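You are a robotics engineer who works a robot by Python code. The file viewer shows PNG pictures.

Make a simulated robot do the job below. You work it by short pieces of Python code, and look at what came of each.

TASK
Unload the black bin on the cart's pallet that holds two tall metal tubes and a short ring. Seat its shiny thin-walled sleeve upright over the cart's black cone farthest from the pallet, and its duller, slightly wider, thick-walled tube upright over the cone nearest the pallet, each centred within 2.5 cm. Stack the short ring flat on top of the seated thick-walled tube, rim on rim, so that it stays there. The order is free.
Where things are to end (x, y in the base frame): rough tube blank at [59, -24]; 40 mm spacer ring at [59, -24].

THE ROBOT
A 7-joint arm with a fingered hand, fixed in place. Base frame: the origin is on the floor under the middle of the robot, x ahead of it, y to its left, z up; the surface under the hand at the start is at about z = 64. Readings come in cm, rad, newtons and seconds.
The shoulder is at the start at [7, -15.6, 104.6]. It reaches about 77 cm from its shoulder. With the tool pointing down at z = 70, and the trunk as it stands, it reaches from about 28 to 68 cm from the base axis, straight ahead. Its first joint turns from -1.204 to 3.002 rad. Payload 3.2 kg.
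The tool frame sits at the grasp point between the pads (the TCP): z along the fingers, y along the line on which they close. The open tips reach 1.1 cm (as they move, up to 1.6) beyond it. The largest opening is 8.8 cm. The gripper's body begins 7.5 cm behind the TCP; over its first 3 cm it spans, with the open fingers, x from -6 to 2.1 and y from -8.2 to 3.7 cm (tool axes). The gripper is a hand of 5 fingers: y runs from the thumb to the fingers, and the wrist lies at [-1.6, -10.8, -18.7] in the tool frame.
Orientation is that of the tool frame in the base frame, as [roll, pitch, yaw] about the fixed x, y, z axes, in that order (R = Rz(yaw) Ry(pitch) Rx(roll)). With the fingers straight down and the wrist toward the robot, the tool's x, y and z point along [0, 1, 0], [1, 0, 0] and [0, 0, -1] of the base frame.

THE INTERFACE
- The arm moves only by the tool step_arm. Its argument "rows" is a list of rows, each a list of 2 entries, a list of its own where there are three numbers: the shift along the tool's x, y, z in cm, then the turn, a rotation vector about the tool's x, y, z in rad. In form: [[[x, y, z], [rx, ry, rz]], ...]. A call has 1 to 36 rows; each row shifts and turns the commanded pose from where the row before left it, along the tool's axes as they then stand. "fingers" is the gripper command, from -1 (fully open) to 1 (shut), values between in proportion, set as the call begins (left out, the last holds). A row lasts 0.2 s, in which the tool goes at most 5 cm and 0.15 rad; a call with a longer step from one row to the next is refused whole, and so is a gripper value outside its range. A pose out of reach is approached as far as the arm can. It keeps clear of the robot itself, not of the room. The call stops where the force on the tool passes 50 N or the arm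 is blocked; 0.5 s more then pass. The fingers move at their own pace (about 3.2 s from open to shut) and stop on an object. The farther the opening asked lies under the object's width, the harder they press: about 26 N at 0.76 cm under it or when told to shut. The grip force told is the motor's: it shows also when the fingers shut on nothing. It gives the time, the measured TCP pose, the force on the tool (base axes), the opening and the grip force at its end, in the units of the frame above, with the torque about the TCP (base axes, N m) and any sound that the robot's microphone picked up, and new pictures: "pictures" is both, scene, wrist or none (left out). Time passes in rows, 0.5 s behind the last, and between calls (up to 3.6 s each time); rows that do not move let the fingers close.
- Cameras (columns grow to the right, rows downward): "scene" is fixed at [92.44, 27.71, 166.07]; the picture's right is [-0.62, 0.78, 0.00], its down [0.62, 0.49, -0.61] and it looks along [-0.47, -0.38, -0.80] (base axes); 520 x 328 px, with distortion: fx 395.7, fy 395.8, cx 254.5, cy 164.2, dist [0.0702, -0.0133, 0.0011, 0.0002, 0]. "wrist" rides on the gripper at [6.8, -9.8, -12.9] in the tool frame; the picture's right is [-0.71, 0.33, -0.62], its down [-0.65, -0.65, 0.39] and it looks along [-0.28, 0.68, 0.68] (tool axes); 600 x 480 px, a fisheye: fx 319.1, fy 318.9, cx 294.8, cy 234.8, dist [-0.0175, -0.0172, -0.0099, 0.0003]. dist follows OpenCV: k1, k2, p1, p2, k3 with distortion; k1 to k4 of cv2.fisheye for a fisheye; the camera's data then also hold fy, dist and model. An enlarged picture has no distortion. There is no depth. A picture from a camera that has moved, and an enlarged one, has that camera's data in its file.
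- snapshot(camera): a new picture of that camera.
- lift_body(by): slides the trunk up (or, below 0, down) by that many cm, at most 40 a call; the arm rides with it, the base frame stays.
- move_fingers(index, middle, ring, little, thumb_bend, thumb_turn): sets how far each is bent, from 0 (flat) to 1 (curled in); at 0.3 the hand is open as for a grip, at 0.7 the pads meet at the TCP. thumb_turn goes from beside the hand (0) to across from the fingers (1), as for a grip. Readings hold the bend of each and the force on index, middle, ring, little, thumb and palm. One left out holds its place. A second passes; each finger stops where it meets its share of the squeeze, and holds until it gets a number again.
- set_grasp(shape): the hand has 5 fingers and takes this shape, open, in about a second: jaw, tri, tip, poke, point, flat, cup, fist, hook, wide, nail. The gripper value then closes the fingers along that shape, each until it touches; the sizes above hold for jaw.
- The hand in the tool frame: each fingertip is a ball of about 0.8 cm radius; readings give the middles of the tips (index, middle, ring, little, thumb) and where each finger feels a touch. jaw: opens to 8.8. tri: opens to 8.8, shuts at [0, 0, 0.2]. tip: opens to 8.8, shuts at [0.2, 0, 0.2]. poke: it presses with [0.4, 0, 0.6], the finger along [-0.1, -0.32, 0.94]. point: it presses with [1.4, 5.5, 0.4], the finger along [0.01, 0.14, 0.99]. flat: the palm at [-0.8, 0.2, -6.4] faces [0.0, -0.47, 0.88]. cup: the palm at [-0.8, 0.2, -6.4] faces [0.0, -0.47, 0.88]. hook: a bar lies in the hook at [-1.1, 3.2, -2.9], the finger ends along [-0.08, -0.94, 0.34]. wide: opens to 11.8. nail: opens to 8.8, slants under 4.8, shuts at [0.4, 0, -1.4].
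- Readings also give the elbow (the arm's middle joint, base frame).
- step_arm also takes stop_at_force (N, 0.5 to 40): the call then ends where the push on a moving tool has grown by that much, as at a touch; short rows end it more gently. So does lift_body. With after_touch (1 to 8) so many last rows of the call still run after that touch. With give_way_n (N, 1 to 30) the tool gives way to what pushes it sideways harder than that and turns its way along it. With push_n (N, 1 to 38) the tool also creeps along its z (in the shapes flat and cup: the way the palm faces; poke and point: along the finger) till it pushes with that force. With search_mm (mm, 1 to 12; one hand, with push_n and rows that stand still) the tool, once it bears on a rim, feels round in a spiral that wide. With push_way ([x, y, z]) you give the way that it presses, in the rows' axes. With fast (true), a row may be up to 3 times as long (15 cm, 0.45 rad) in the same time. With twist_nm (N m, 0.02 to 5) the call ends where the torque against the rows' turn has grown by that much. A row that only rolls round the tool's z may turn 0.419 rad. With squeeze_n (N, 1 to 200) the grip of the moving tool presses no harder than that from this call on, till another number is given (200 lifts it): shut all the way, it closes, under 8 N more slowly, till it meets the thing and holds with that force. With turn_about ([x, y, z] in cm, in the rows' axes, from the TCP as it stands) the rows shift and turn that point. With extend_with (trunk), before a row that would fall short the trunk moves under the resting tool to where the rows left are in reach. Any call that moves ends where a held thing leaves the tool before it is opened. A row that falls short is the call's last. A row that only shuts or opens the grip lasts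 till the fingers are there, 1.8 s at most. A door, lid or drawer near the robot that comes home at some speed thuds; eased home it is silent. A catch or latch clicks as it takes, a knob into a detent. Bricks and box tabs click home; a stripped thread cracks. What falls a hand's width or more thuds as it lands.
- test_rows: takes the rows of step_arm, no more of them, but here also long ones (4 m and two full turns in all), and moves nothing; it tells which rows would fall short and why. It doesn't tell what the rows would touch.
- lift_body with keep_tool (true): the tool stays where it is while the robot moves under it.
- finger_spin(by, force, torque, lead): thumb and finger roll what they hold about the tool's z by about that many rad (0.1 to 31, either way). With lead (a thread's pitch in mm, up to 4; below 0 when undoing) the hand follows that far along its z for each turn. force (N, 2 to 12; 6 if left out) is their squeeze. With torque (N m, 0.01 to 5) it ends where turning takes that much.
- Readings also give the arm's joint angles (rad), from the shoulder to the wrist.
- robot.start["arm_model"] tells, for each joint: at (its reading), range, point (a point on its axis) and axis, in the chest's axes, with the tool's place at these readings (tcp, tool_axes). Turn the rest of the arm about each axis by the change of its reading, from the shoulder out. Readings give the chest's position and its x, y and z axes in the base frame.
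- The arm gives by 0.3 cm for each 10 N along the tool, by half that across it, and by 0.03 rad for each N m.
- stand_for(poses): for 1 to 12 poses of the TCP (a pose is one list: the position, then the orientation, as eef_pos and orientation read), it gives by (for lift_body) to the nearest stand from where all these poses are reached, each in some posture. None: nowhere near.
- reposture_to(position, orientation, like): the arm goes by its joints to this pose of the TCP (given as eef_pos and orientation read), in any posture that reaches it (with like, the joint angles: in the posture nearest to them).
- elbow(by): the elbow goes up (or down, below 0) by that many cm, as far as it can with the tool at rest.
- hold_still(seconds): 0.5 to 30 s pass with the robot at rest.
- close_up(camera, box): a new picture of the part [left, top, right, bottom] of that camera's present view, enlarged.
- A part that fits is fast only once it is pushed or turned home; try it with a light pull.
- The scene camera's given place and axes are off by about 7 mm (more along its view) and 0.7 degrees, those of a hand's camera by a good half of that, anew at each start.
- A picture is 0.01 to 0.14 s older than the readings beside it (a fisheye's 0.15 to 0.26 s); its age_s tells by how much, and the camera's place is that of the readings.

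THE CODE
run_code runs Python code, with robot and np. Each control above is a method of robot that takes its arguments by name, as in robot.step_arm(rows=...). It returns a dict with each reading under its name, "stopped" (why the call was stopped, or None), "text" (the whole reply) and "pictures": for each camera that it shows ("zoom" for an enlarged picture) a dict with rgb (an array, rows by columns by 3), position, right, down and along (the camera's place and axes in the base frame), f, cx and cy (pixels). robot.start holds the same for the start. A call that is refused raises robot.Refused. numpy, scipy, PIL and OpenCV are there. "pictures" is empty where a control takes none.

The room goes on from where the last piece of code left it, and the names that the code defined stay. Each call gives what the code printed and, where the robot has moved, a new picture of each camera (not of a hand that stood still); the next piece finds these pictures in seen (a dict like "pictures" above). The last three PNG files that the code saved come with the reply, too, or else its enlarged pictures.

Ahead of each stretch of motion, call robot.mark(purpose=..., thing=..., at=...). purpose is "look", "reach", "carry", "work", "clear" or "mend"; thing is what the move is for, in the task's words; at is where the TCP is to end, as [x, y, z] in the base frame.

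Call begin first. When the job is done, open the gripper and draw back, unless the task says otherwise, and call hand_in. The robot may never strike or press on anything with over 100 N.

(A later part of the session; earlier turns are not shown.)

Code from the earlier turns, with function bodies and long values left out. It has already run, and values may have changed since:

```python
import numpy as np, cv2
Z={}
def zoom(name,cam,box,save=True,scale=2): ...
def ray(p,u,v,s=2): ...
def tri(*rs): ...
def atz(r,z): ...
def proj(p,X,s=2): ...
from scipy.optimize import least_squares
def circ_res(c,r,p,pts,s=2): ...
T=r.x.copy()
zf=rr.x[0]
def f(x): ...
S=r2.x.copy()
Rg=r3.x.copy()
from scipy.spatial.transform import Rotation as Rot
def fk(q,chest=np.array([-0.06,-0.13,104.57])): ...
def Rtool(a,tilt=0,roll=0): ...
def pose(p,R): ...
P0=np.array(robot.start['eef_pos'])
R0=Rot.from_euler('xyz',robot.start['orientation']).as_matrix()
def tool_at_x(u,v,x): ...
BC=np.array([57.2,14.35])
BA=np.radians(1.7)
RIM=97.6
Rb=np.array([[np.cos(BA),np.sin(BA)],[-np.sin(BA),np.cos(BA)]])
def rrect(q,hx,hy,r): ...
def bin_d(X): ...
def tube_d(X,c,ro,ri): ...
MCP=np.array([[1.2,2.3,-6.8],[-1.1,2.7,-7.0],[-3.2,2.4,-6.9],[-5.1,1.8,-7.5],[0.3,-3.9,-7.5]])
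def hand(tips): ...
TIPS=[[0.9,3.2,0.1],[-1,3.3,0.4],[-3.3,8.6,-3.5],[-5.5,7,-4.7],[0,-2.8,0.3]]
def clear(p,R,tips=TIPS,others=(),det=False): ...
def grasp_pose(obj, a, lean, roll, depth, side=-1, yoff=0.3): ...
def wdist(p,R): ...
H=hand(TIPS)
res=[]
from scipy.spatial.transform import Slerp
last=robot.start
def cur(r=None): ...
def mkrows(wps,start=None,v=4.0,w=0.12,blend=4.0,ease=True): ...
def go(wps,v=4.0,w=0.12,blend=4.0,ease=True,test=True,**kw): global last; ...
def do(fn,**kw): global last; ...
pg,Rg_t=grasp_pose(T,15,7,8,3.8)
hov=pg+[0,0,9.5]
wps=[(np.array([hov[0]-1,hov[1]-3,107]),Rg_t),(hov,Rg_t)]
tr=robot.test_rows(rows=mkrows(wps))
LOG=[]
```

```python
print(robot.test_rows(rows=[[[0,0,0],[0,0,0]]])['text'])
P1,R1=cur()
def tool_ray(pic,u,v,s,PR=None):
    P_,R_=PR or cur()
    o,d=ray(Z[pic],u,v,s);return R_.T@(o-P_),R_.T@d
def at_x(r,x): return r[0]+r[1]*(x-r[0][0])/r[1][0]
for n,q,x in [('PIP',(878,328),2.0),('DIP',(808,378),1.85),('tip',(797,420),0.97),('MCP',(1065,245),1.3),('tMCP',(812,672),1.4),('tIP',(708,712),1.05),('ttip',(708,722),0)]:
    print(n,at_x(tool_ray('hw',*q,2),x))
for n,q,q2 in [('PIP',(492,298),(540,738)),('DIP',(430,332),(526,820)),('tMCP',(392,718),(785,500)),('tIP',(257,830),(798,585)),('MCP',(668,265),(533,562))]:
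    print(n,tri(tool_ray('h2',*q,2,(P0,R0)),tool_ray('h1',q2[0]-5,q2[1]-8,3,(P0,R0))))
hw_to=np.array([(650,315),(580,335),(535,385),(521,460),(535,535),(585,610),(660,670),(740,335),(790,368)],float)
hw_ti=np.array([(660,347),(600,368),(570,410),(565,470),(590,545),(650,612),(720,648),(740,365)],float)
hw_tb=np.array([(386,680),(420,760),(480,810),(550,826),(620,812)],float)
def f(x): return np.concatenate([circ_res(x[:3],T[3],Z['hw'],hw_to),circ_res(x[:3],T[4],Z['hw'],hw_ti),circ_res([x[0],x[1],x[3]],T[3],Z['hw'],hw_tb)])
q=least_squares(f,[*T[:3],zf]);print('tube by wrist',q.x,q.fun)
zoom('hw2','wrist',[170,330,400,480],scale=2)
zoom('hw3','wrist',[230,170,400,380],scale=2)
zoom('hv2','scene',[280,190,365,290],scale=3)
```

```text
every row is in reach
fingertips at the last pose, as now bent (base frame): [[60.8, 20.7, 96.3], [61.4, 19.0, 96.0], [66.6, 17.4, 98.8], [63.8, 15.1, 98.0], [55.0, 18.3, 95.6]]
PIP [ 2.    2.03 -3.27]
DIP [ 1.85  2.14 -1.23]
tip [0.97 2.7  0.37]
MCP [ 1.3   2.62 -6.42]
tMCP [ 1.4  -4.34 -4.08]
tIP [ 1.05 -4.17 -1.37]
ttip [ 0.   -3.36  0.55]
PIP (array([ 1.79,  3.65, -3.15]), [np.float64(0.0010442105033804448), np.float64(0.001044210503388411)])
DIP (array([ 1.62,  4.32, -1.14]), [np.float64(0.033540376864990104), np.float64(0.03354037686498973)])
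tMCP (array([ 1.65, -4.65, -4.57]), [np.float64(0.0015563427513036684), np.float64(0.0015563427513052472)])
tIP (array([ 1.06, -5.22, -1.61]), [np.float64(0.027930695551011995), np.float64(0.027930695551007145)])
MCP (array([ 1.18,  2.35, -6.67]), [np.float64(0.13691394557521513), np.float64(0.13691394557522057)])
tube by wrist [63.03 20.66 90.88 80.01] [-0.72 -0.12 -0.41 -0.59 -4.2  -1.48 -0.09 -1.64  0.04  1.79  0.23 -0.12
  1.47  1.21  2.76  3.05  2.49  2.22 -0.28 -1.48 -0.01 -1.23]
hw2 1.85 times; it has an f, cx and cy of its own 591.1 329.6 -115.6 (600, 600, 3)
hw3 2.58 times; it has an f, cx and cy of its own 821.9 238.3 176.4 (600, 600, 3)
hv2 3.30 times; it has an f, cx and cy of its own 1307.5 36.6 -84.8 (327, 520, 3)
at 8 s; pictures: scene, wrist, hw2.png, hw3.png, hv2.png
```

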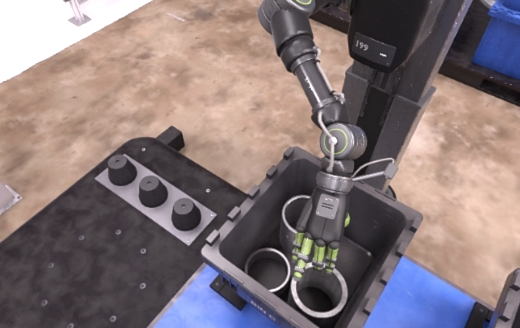

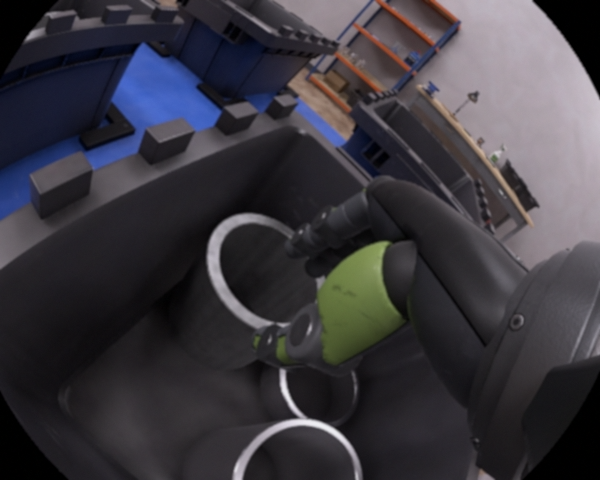

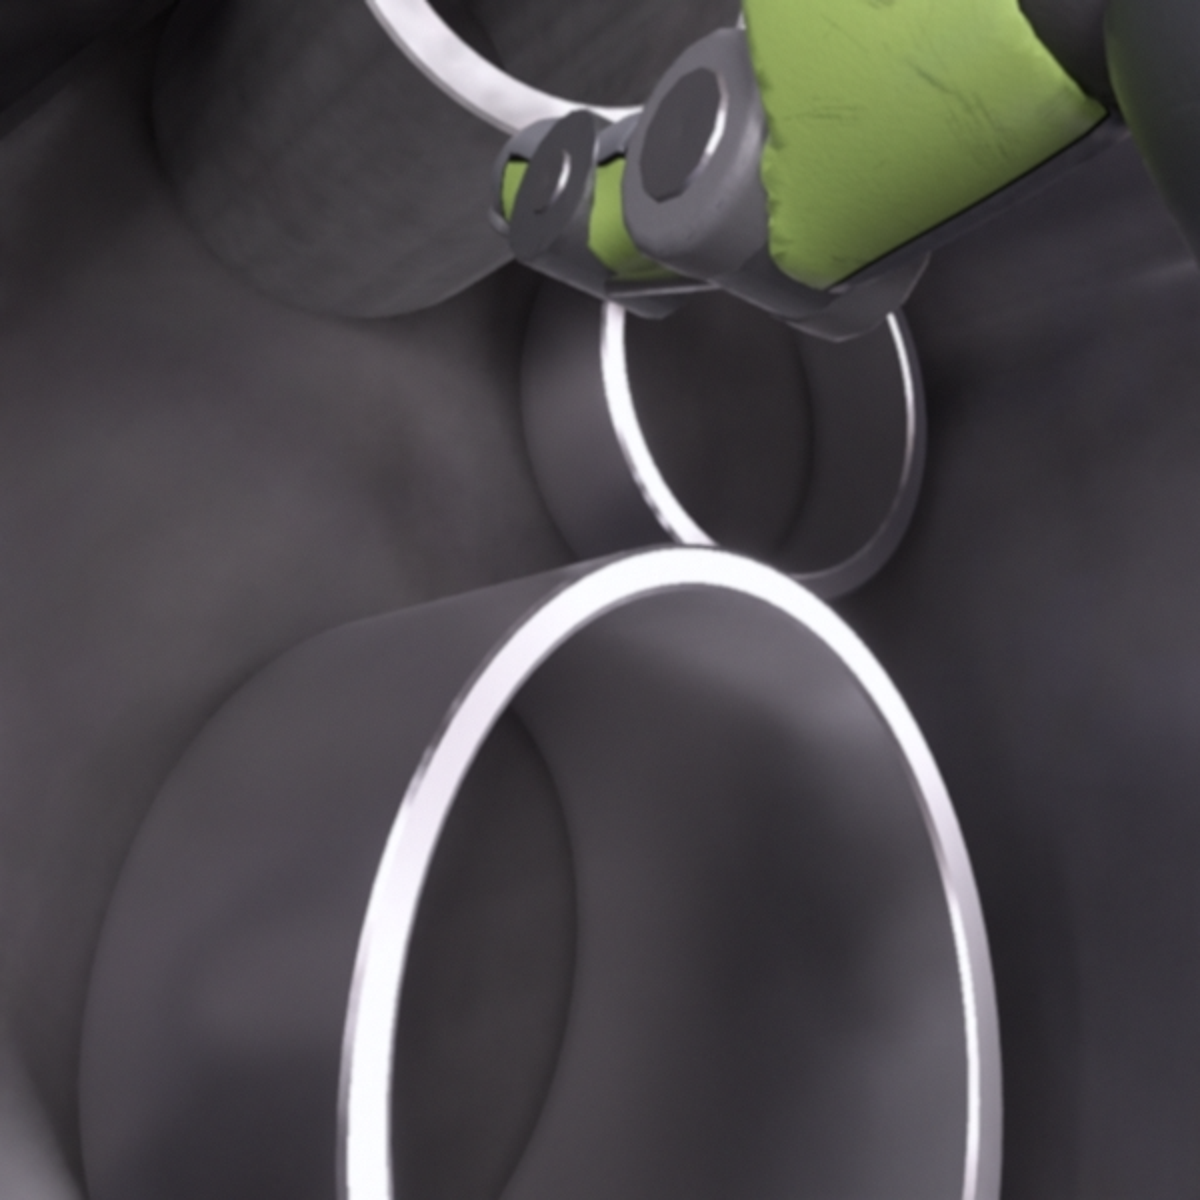

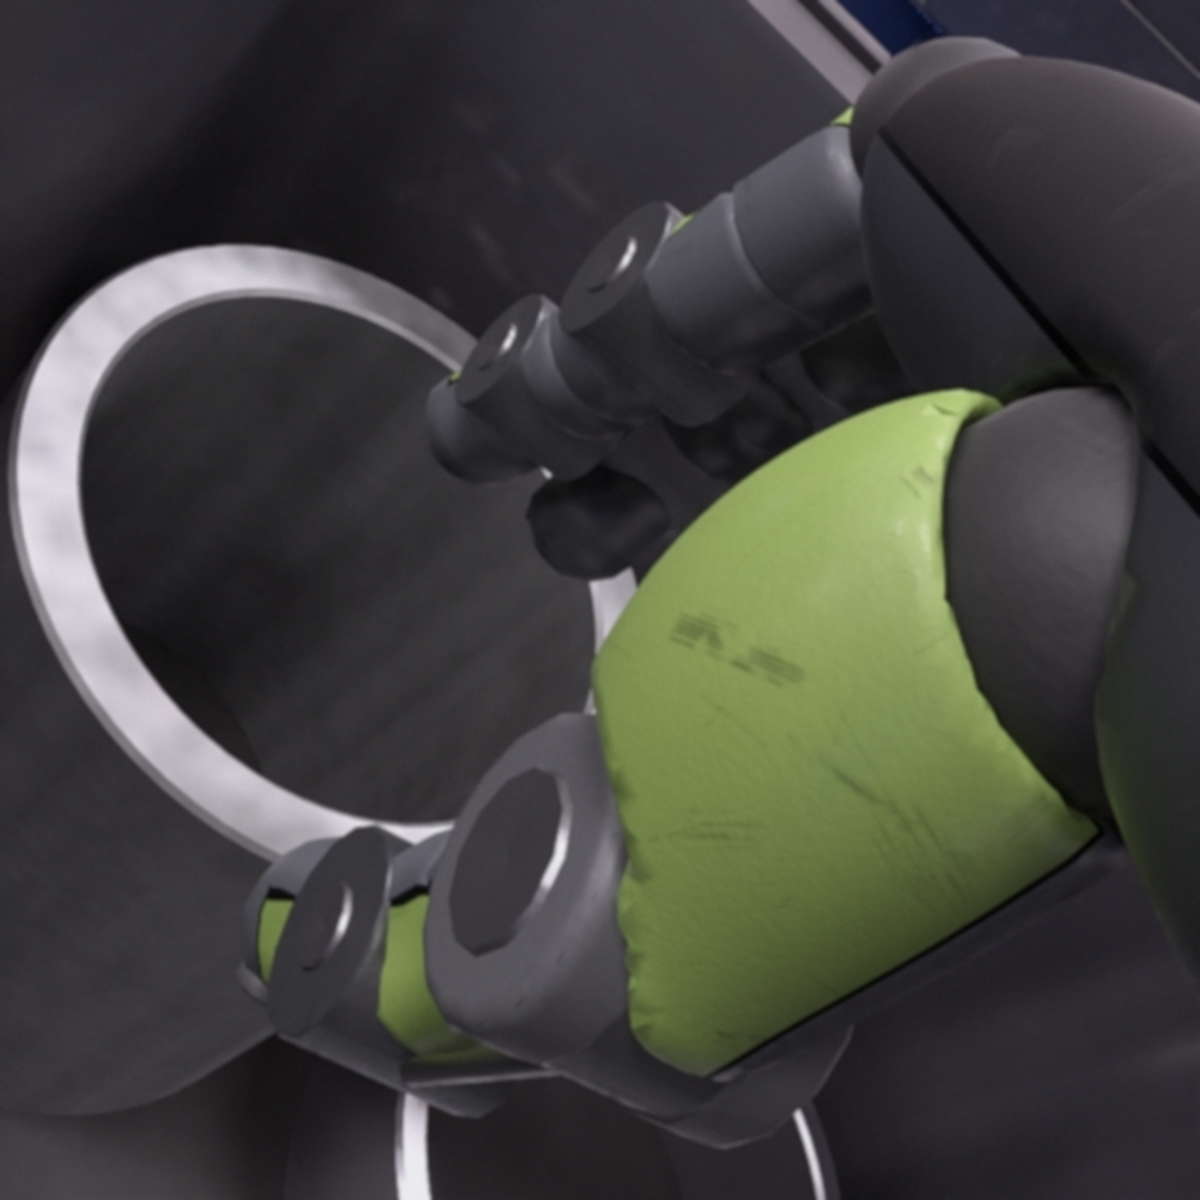

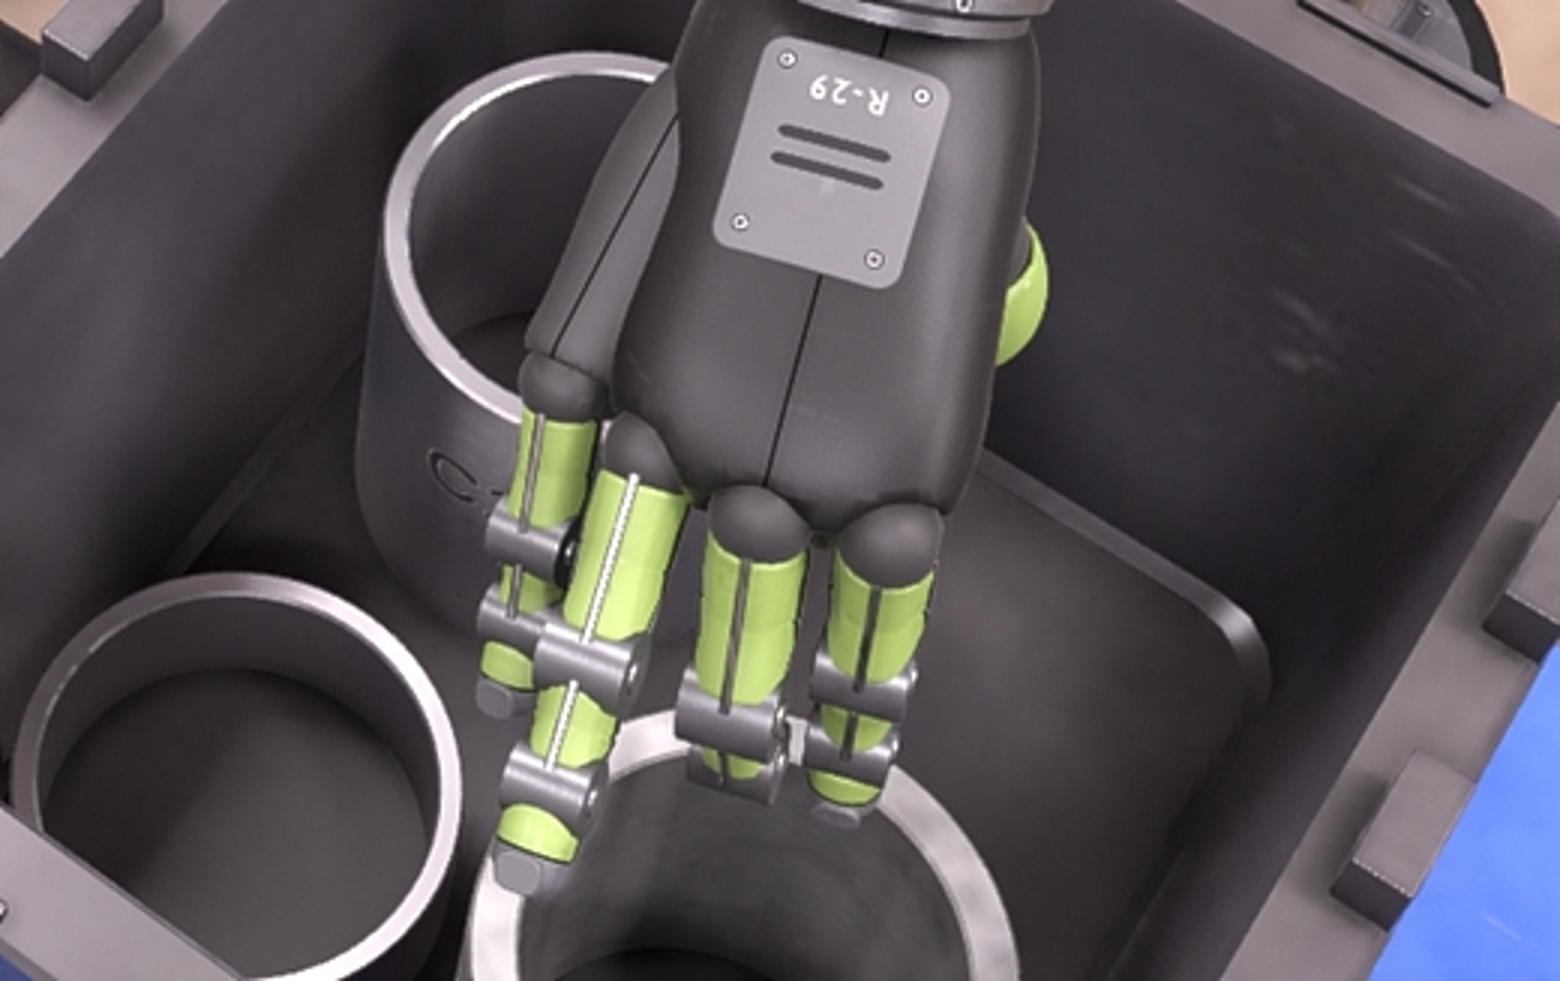

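```python
s_o=np.array([(690,545),(600,569),(510,638),(430,745),(370,890),(340,1080),(780,568),(860,640),(935,780),(985,950),(1002,1120)],float)
s_i=np.array([(690,586),(610,606),(530,675),(460,790),(410,950),(392,1120),(770,607),(840,675),(905,800),(948,970),(960,1130)],float)
s_b=np.array([(300,642),(220,705),(150,810),(100,950),(80,1100)],float)
def f(x): return np.concatenate([circ_res(x[:3],5.0,Z['hw2'],s_o),circ_res(x[:3],4.4,Z['hw2'],s_i),circ_res([x[0],x[1],x[3]],5.0,Z['hw2'],s_b)])
q=least_squares(f,[*S[:3],zf]);print('sleeve by wrist',q.x,q.fun)
r_o=np.array([(603,330),(604,390),(630,470),(675,535),(925,400),(918,490),(880,565)],float)
r_b=np.array([(530,320),(522,400),(538,480),(575,548)],float)
def f(x): return np.concatenate([circ_res(x[:3],5.0,Z['hw2'],r_o),circ_res([x[0],x[1],x[2]-4],5.0,Z['hw2'],r_b)])
q=least_squares(f,[*Rg[:3]]);print('ring by wrist',q.x,q.fun)
do('move_fingers',ring=0.42,little=1.0);LOG.append(last)
zoom('hw3','wrist',[230,170,400,380],scale=2)
zoom('hv2','scene',[280,190,365,290],scale=3)
```

```text
sleeve by wrist [51.42  9.31 90.64 79.78] [ 0.6   6.21  6.43  0.05 -4.45 -2.19 -3.75 -2.05  1.96 -2.56 -7.2  -4.76
 -3.31  0.89  2.3   2.06  0.3  -5.24  1.89  7.77  7.49  1.87 -0.45 -1.56
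  0.66  2.22 -1.69]
ring by wrist [64.09  8.91 83.6 ] [-0.66 -4.67 -3.67  0.25 -2.45 -0.65  0.46  1.46  1.49  1.6   2.89]
clock: 9.5
eef_pos: [58.12, 19.07, 96.2]
orientation: [3.023, -0.138, 1.847]
wrist_force: [-0.3, -0.2, -0.5]
mean force: [0.13, -0.36, -0.04]
moment: [0.0, 0.01, 0.01]
gripper_width: 4.79
finger_force: 0.0
shape: fingers
bend: [0.49, 0.49, 0.34, 0.71, 0.48, 1.0]
finger forces: [0.1, 0.0, 0.0, 0.1, 0.0, 0.1]
fingertips: [[0.97, 2.97, 0.33], [-0.99, 3.1, 0.45], [-2.77, 4.62, 0.13], [-4.57, 0.7, -1.15], [-0.02, -3.14, 0.25]]
joint angles: [1.845, -0.009, 1.093, 1.236, -1.862, -0.724, 1.314]
elbow: [31.25, -13.07, 122.15]
trunk travel left (down, up): [-79.1, 4.9]
chest position: [0.24, -0.04, 116.63]
chest axes: [[1.0, 0.0, -0.0011], [0.0, 1.0, 0.0002], [0.0011, -0.0002, 1.0]]
hw3 2.58 times; it has an f, cx and cy of its own 821.9 238.3 176.4 (600, 600, 3)
hv2 3.30 times; it has an f, cx and cy of its own 1307.5 36.6 -84.8 (327, 520, 3)
at 10 s; pictures: scene, wrist, hw3.png, hv2.png
```

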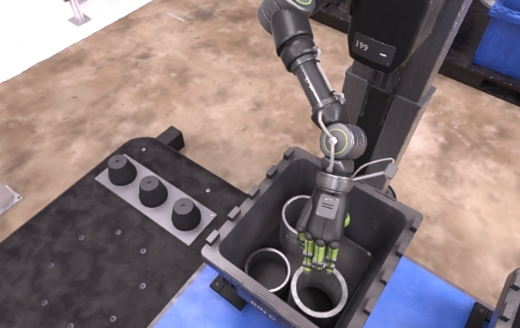

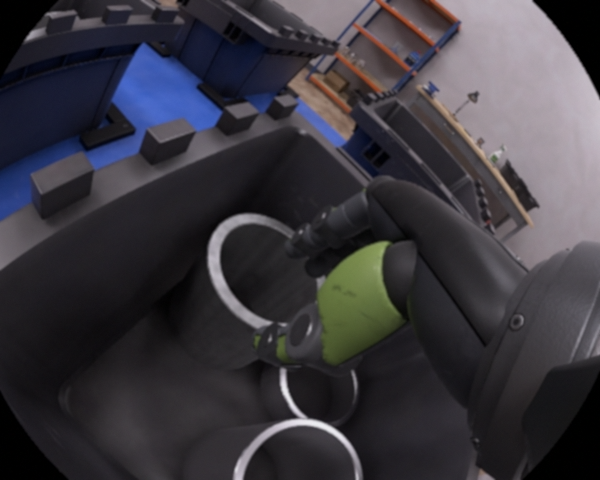

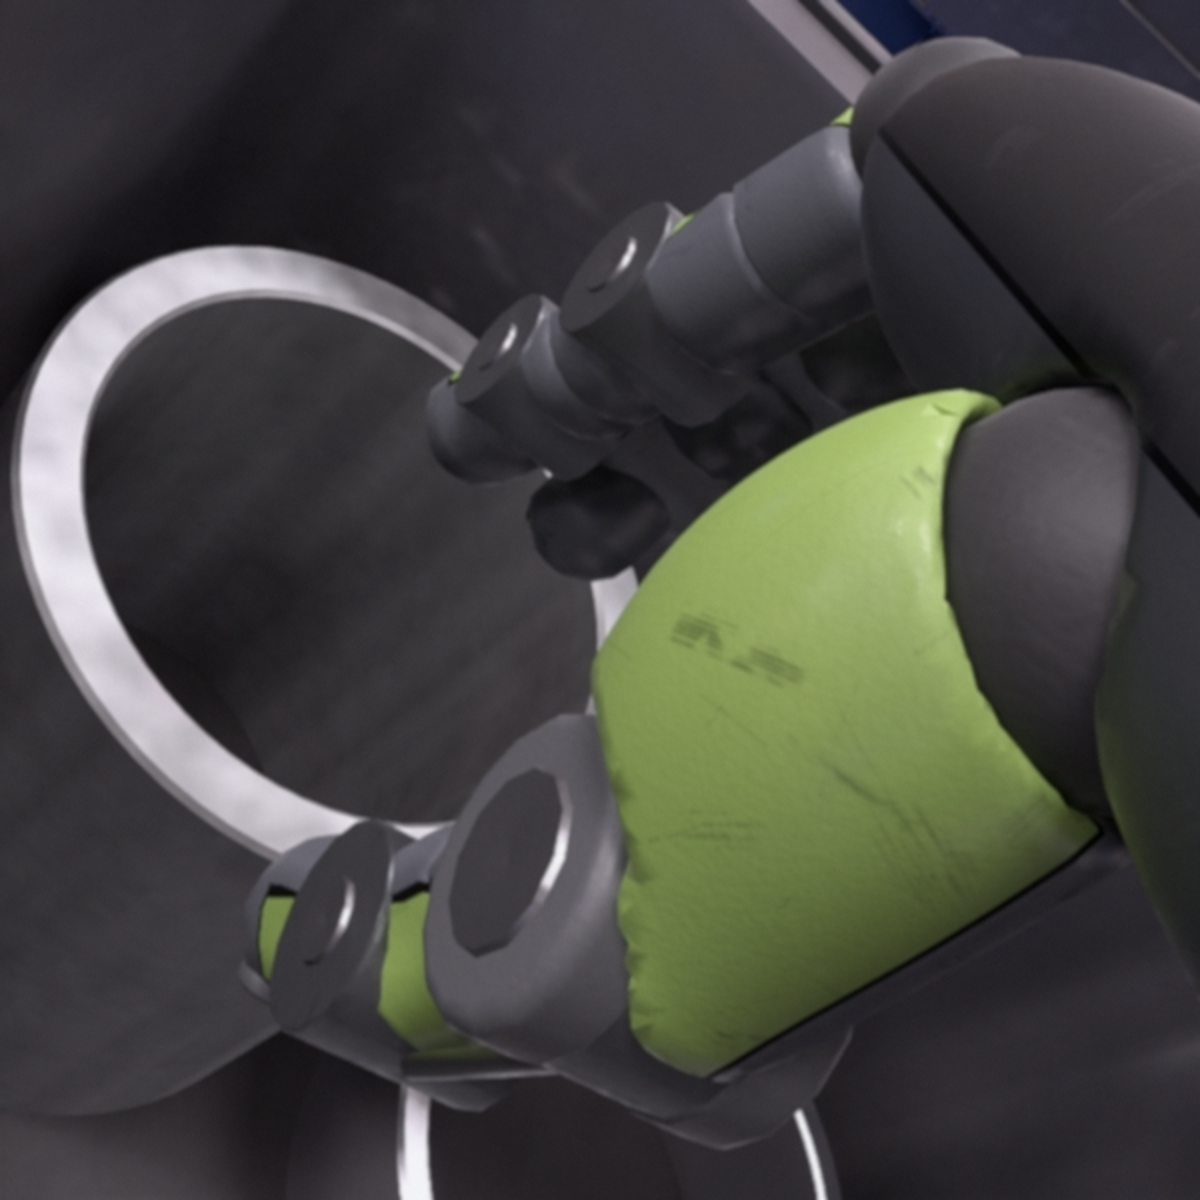

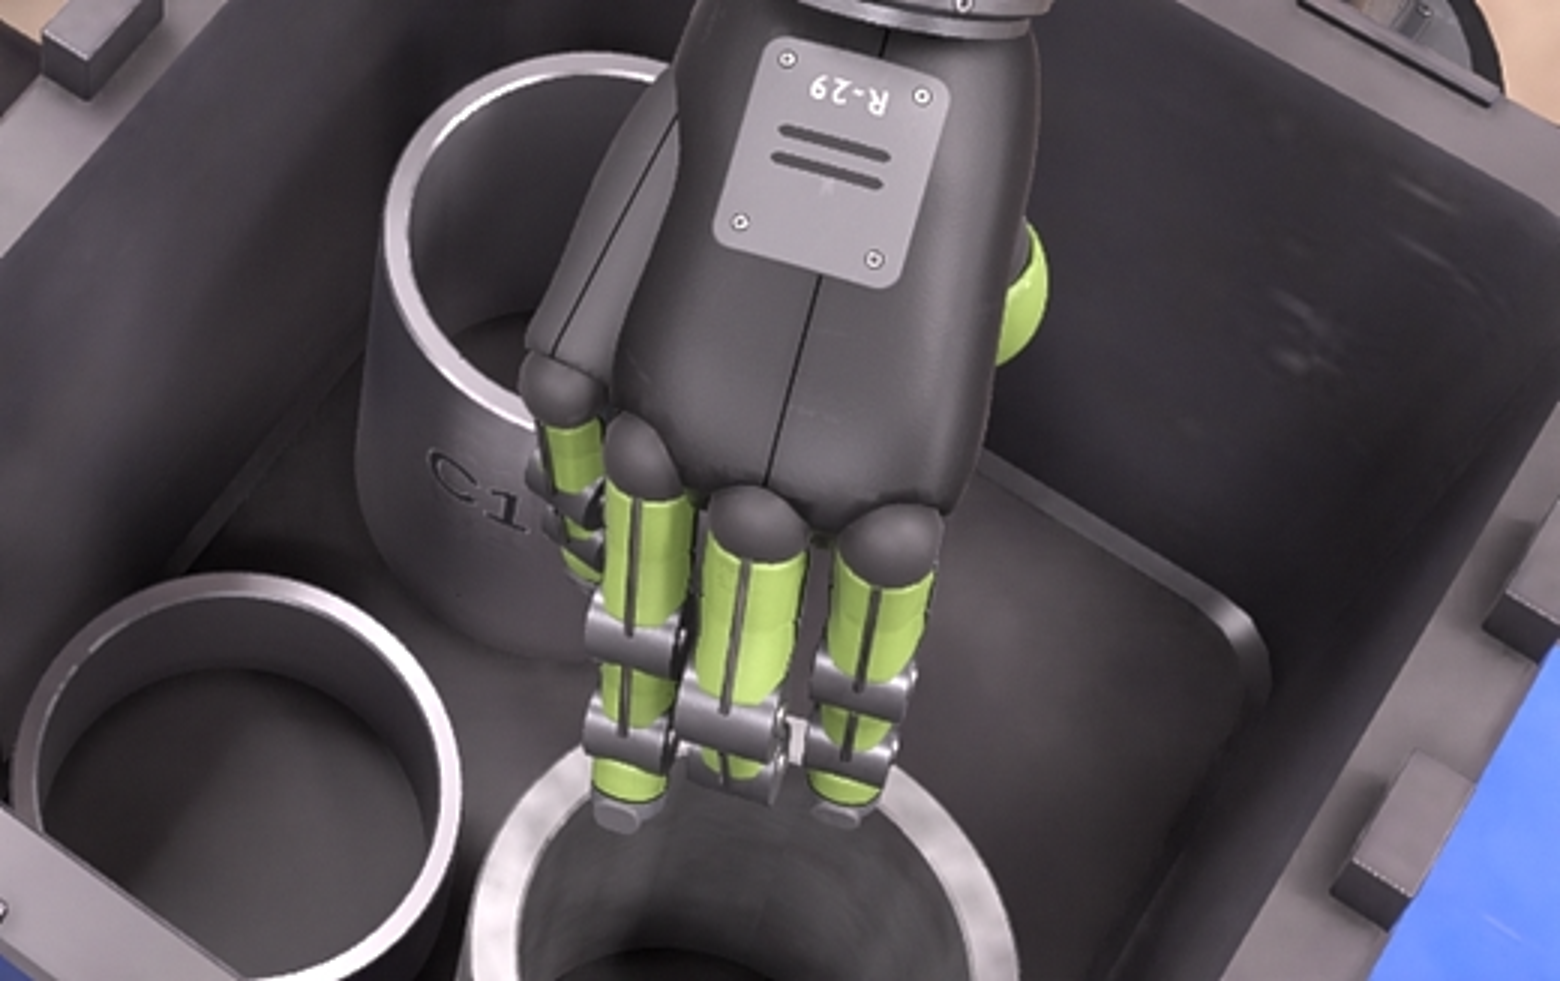

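```python
def tips_now():
    t=robot.test_rows(rows=[[[0,0,0],[0,0,0]]])
    B=np.array(t['fingertips at the last pose, as now bent (base frame)']);P_,R_=cur()
    return (B-P_)@R_
print(tips_now())
zoom('hv3','scene',[290,220,345,278],scale=3)
zoom('hw3','wrist',[250,200,480,420],scale=2)
```

```text
[[ 0.84  3.    0.37]
 [-0.98  3.11  0.44]
 [-2.8   4.6   0.16]
 [-4.56  0.66 -1.17]
 [ 0.03 -3.26  0.23]]
hv3 5.69 times; it has an f, cx and cy of its own 2251.7 -96.6 -315.6 (327, 520, 3)
hw3 1.97 times; it has an f, cx and cy of its own 629.6 101.6 89.9 (600, 600, 3)
at 10 s; pictures: scene, wrist, hv3.png, hw3.png
```

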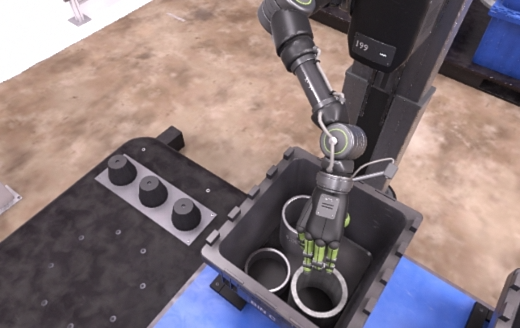

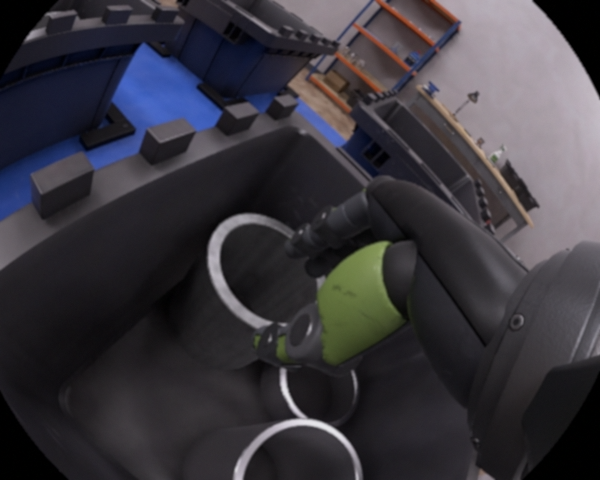

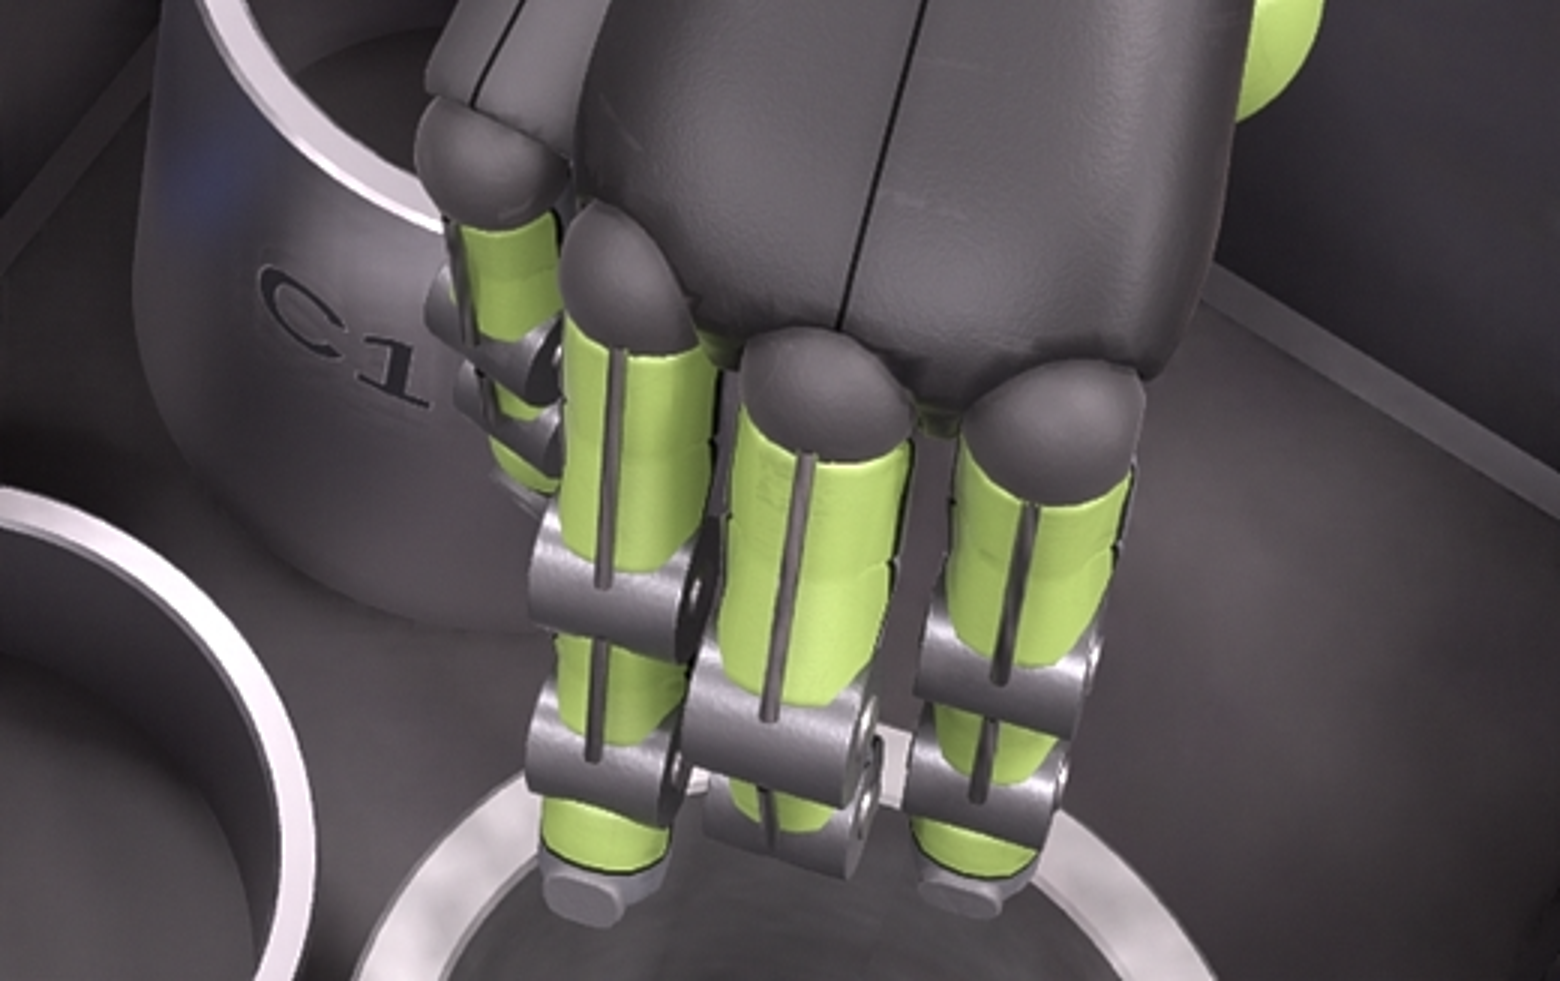

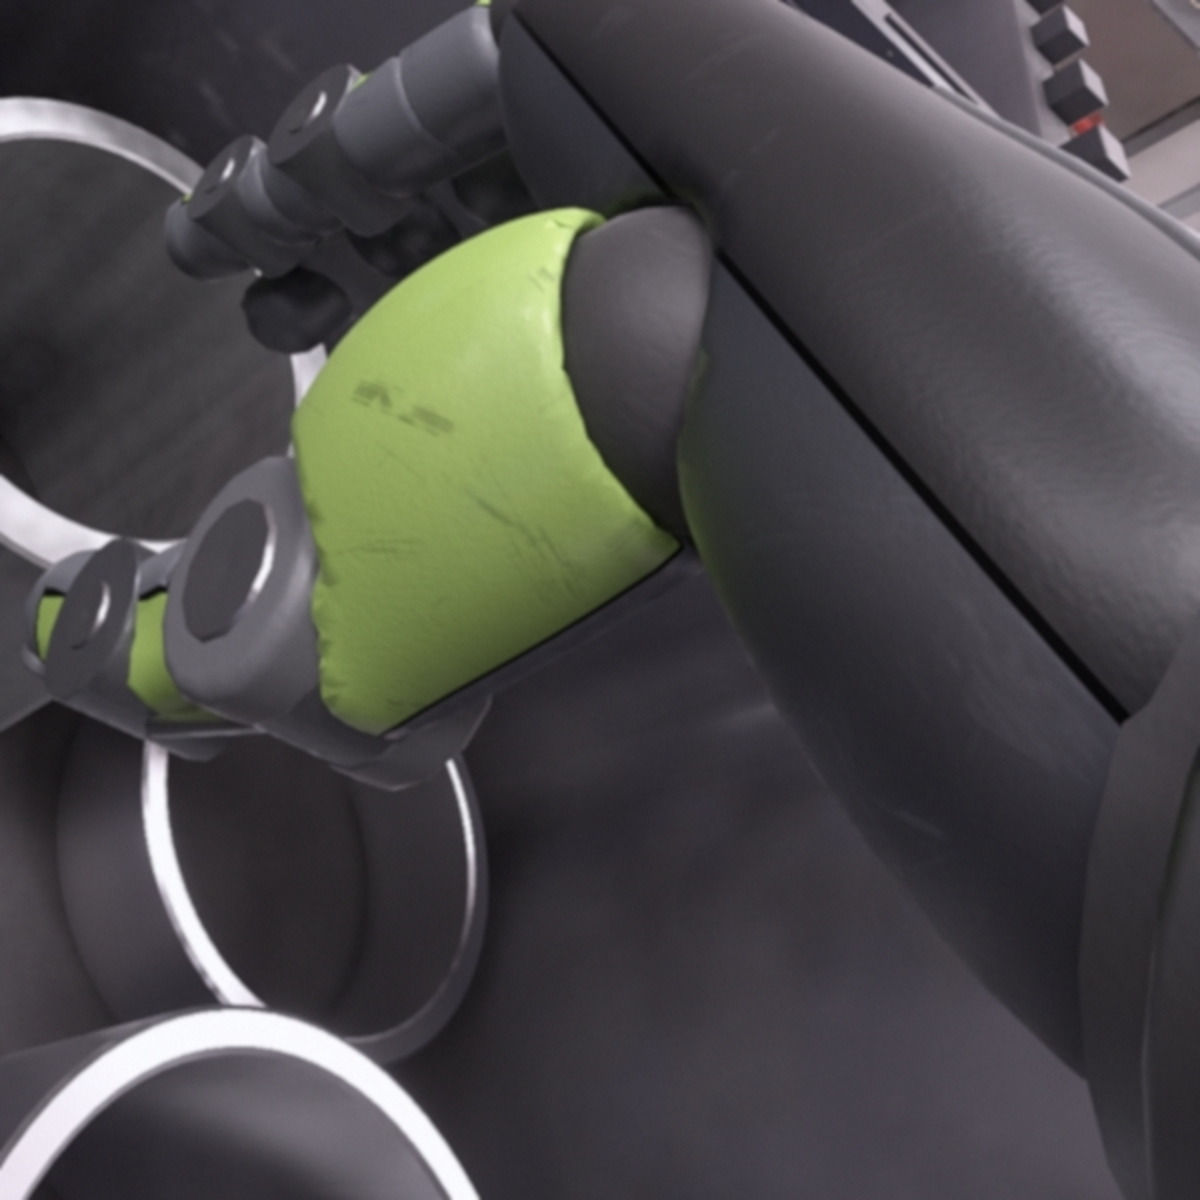

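```python
T=np.array([63.05,20.55,90.75,5.4,4.4]);S=np.array([51.4,9.25,90.7,5.0,4.4]);Rg=np.array([64.0,8.8,83.7,5.0,4.4])
def gpose(obj,a,lean,roll,depth,ax,ay):
    R=Rtool(a,-lean,roll);F=Rtool(a)
    return np.array(obj[:3])-F@[ax,ay,-depth],R
pg,Rg_t=gpose(T,18,6,5,3.5,-1.0,4.2)
print(pg,clear(pg,Rg_t,H,[S,Rg],True),wdist(pg,Rg_t))
go([(pg+[0,0,4.6],Rg_t)],v=1.6,w=0.04,stop_at_force=None) if False else go([(pg+[0,0,5.0],Rg_t)],v=1.6,w=0.04)
```

```text
[58.75 20.2  87.25] {'index': 3.5, 'middle': 5.3, 'ring': 2.2, 'little': 3.2, 'thumb': 4.0, 'palm': 4.6, 'flange': 4.9, 'wrist': 4.0, 'cam': 2.0, 'strut': 3.4} (np.float64(49.876031537535134), np.float64(104.50919744050584))
5 rows
clock: 11.1
eef_pos: [58.79, 20.11, 92.25]
orientation: [3.031, -0.09, 1.898]
wrist_force: [0.7, -0.3, -0.3]
moment: [-0.03, 0.02, 0.05]
gripper_width: 4.79
finger_force: 0.2
shape: fingers
bend: [0.49, 0.49, 0.42, 0.82, 0.53, 1.0]
finger forces: [0.0, 0.0, 0.0, 0.0, 0.0, 0.0]
fingertips: [[0.97, 2.97, 0.33], [-0.99, 3.1, 0.45], [-2.76, 3.96, -0.01], [-3.79, -1.35, -2.52], [-0.02, -3.14, 0.25]]
joint angles: [1.749, -0.106, 1.044, 1.082, -1.85, -0.67, 1.22]
elbow: [31.12, -10.52, 119.58]
joints allow a turn about the tool's z of: [0.524, -0.349]
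trunk travel left (down, up): [-79.1, 4.9]
chest position: [0.24, -0.05, 116.63]
chest axes: [[1.0, 0.0, -0.0011], [0.0, 1.0, 0.0004], [0.0011, -0.0004, 1.0]]
at 11 s; pictures: scene, wrist
```

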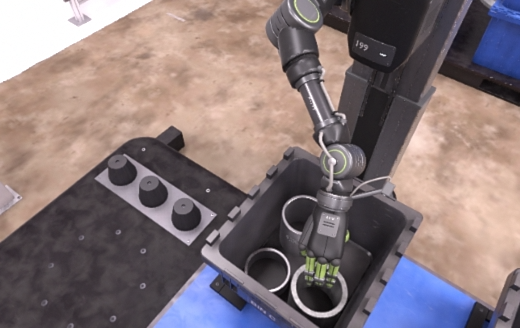

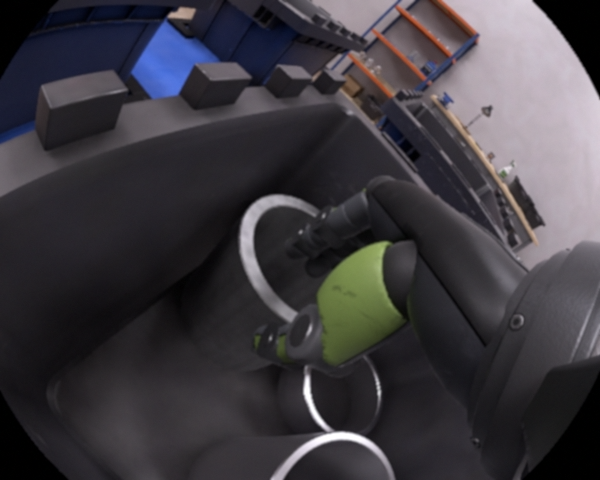

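```python
LOG.append(last)
go([(pg,Rg_t)],v=0.5,ease=False,stop_at_force=3);LOG.append(last)
zoom('hv3','scene',[280,235,360,322],scale=3)
zoom('hw3','wrist',[170,150,420,400],scale=2)
```

```text
11 rows
clock: 13.7
eef_pos: [58.7, 20.36, 88.3]
orientation: [3.036, -0.079, 1.896]
wrist_force: [0.2, -0.1, 0.6]
moment: [-0.01, -0.04, -0.02]
gripper_width: 4.79
finger_force: 0.2
shape: fingers
bend: [0.49, 0.49, 0.42, 0.96, 0.53, 1.0]
finger forces: [0.0, 0.0, 0.0, 0.3, 0.0, 0.1]
fingertips: [[0.97, 2.97, 0.33], [-0.99, 3.1, 0.45], [-2.76, 3.96, -0.01], [-3.93, -1.31, -5.21], [-0.02, -3.14, 0.25]]
touch: [-, -, -, [-4.74, 1.01, -3.34], -]
joint angles: [1.672, -0.164, 0.977, 1.005, -1.887, -0.623, 1.258]
elbow: [31.4, -9.07, 117.47]
joints allow a turn about the tool's z of: [0.524, -0.349]
trunk travel left (down, up): [-79.1, 4.9]
chest position: [0.23, -0.03, 116.63]
chest axes: [[1.0, 0.0, -0.001], [0.0, 1.0, 0.0002], [0.001, -0.0002, 1.0]]
stopped in row 11: the force on the tool changed by as much as was asked; the commanded pose now lies on the row's line, as far along as the tool got
hv3 3.82 times; it has an f, cx and cy of its own 1512.4 11.7 -268.5 (327, 520, 3)
hw3 2.02 times; it has an f, cx and cy of its own 645.1 299.2 194.8 (600, 600, 3)
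at 14 s; pictures: scene, wrist, hv3.png, hw3.png
```

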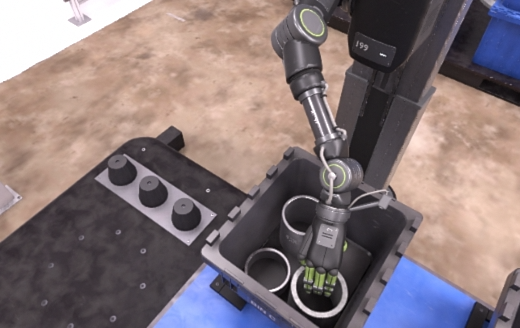

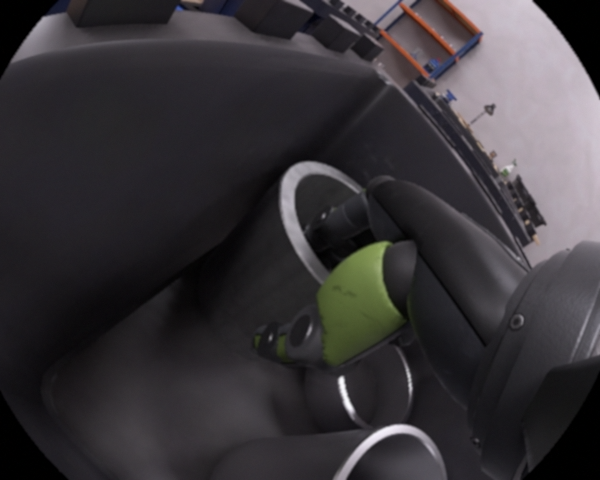

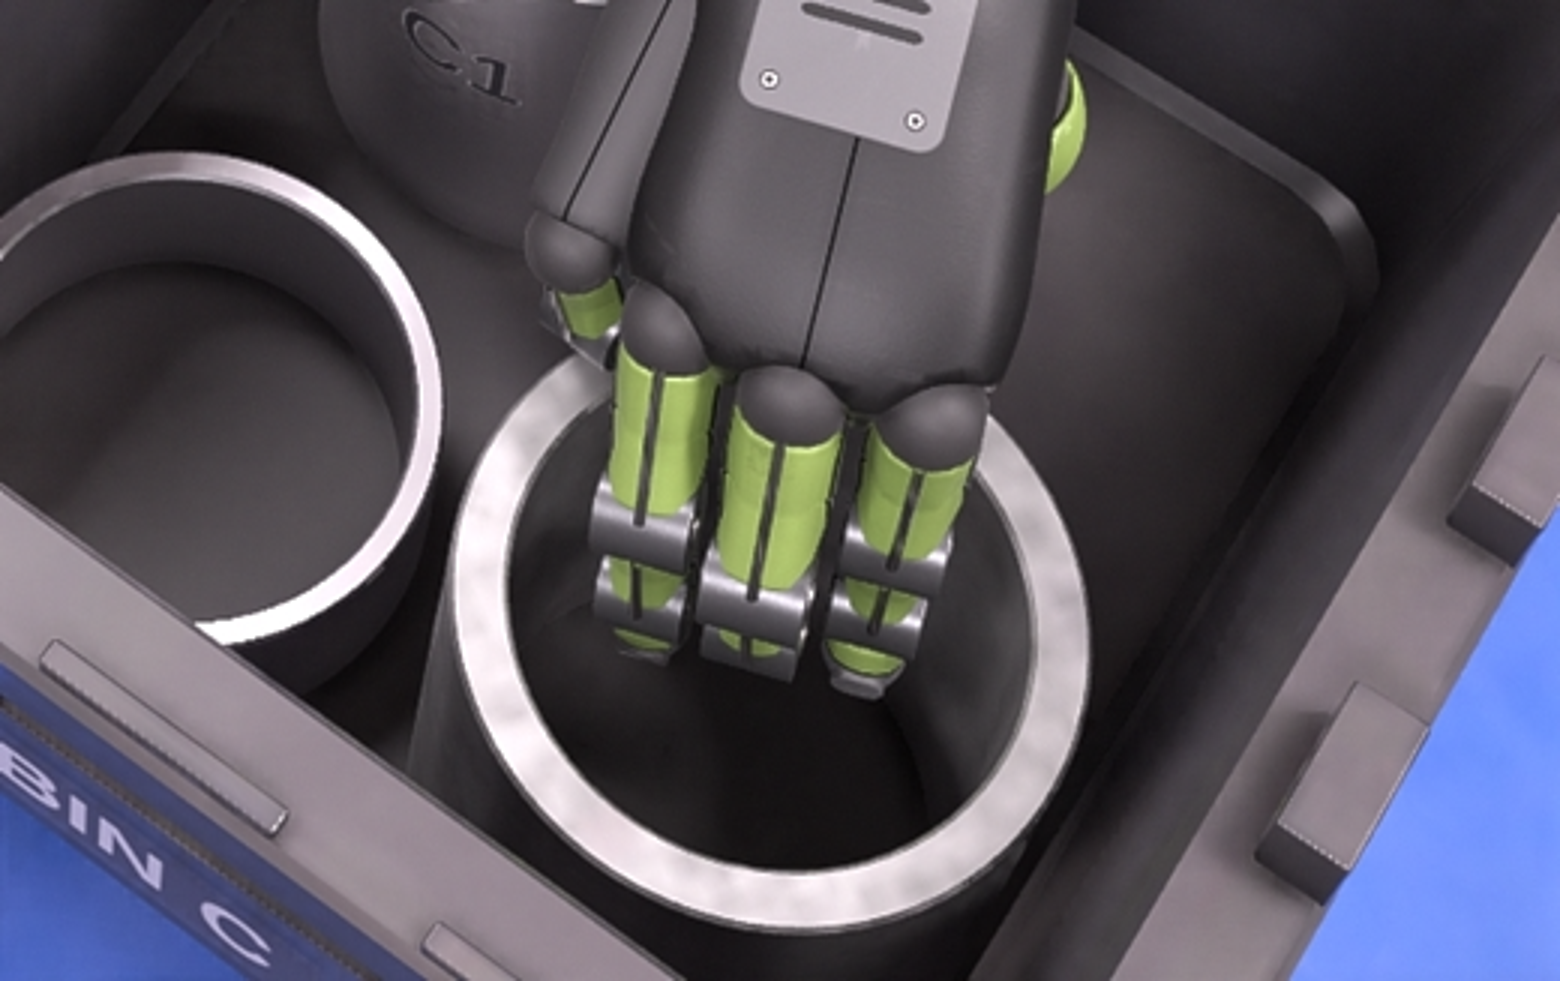

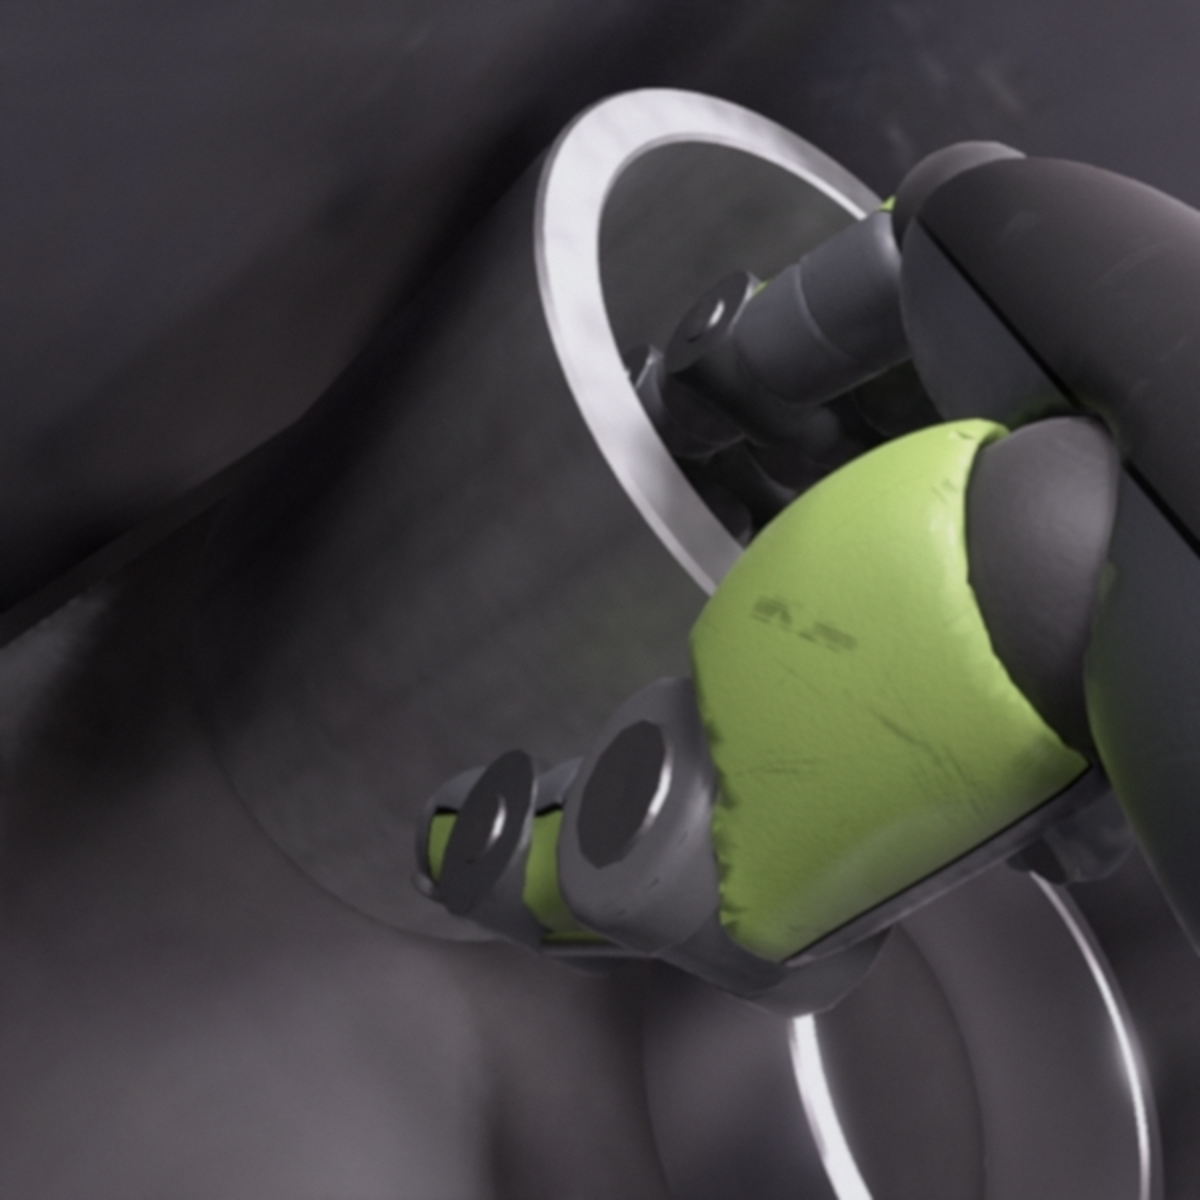

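```python
do('move_fingers',index=0.75,middle=0.75,ring=0.75,thumb_bend=0.75);LOG.append(last)
zoom('hv3','scene',[280,235,360,322],scale=3)
zoom('hw3','wrist',[170,150,420,400],scale=2)
```

```text
clock: 15.0
eef_pos: [58.7, 20.35, 88.28]
orientation: [3.04, -0.077, 1.899]
wrist_force: [0.1, -0.5, 1.4]
mean force: [-0.7, -0.56, 0.52]
moment: [-0.12, 0.1, 0.18]
gripper_width: 0.97
finger_force: 23.8
shape: fingers
bend: [0.7, 0.73, 0.71, 1.0, 0.69, 0.98]
finger forces: [11.0, 6.7, 7.0, 1.0, 21.5, 0.0]
fingertips: [[0.99, 0.92, 0.07], [-0.97, 0.34, -0.07], [-2.84, 0.91, -0.19], [-4.17, -0.78, -5.74], [0.53, -1.56, 0.39]]
touch: [[1.2, 0.52, 0.1], [-0.94, -0.16, -0.18], [-2.94, 0.33, -0.23], [-4.67, 1.05, -3.3], [0.3, -0.9, 0.51]]
joint angles: [1.67, -0.162, 0.981, 1.004, -1.878, -0.621, 1.246]
elbow: [31.38, -9.46, 117.28]
trunk travel left (down, up): [-79.1, 4.9]
chest position: [0.26, -0.02, 116.63]
chest axes: [[1.0, 0.0, -0.0012], [0.0, 1.0, 0.0001], [0.0012, -0.0001, 1.0]]
hv3 3.82 times; it has an f, cx and cy of its own 1512.4 11.7 -268.5 (327, 520, 3)
hw3 2.02 times; it has an f, cx and cy of its own 645.1 299.2 194.8 (600, 600, 3)
at 15 s; pictures: scene, wrist, hv3.png, hw3.png
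```

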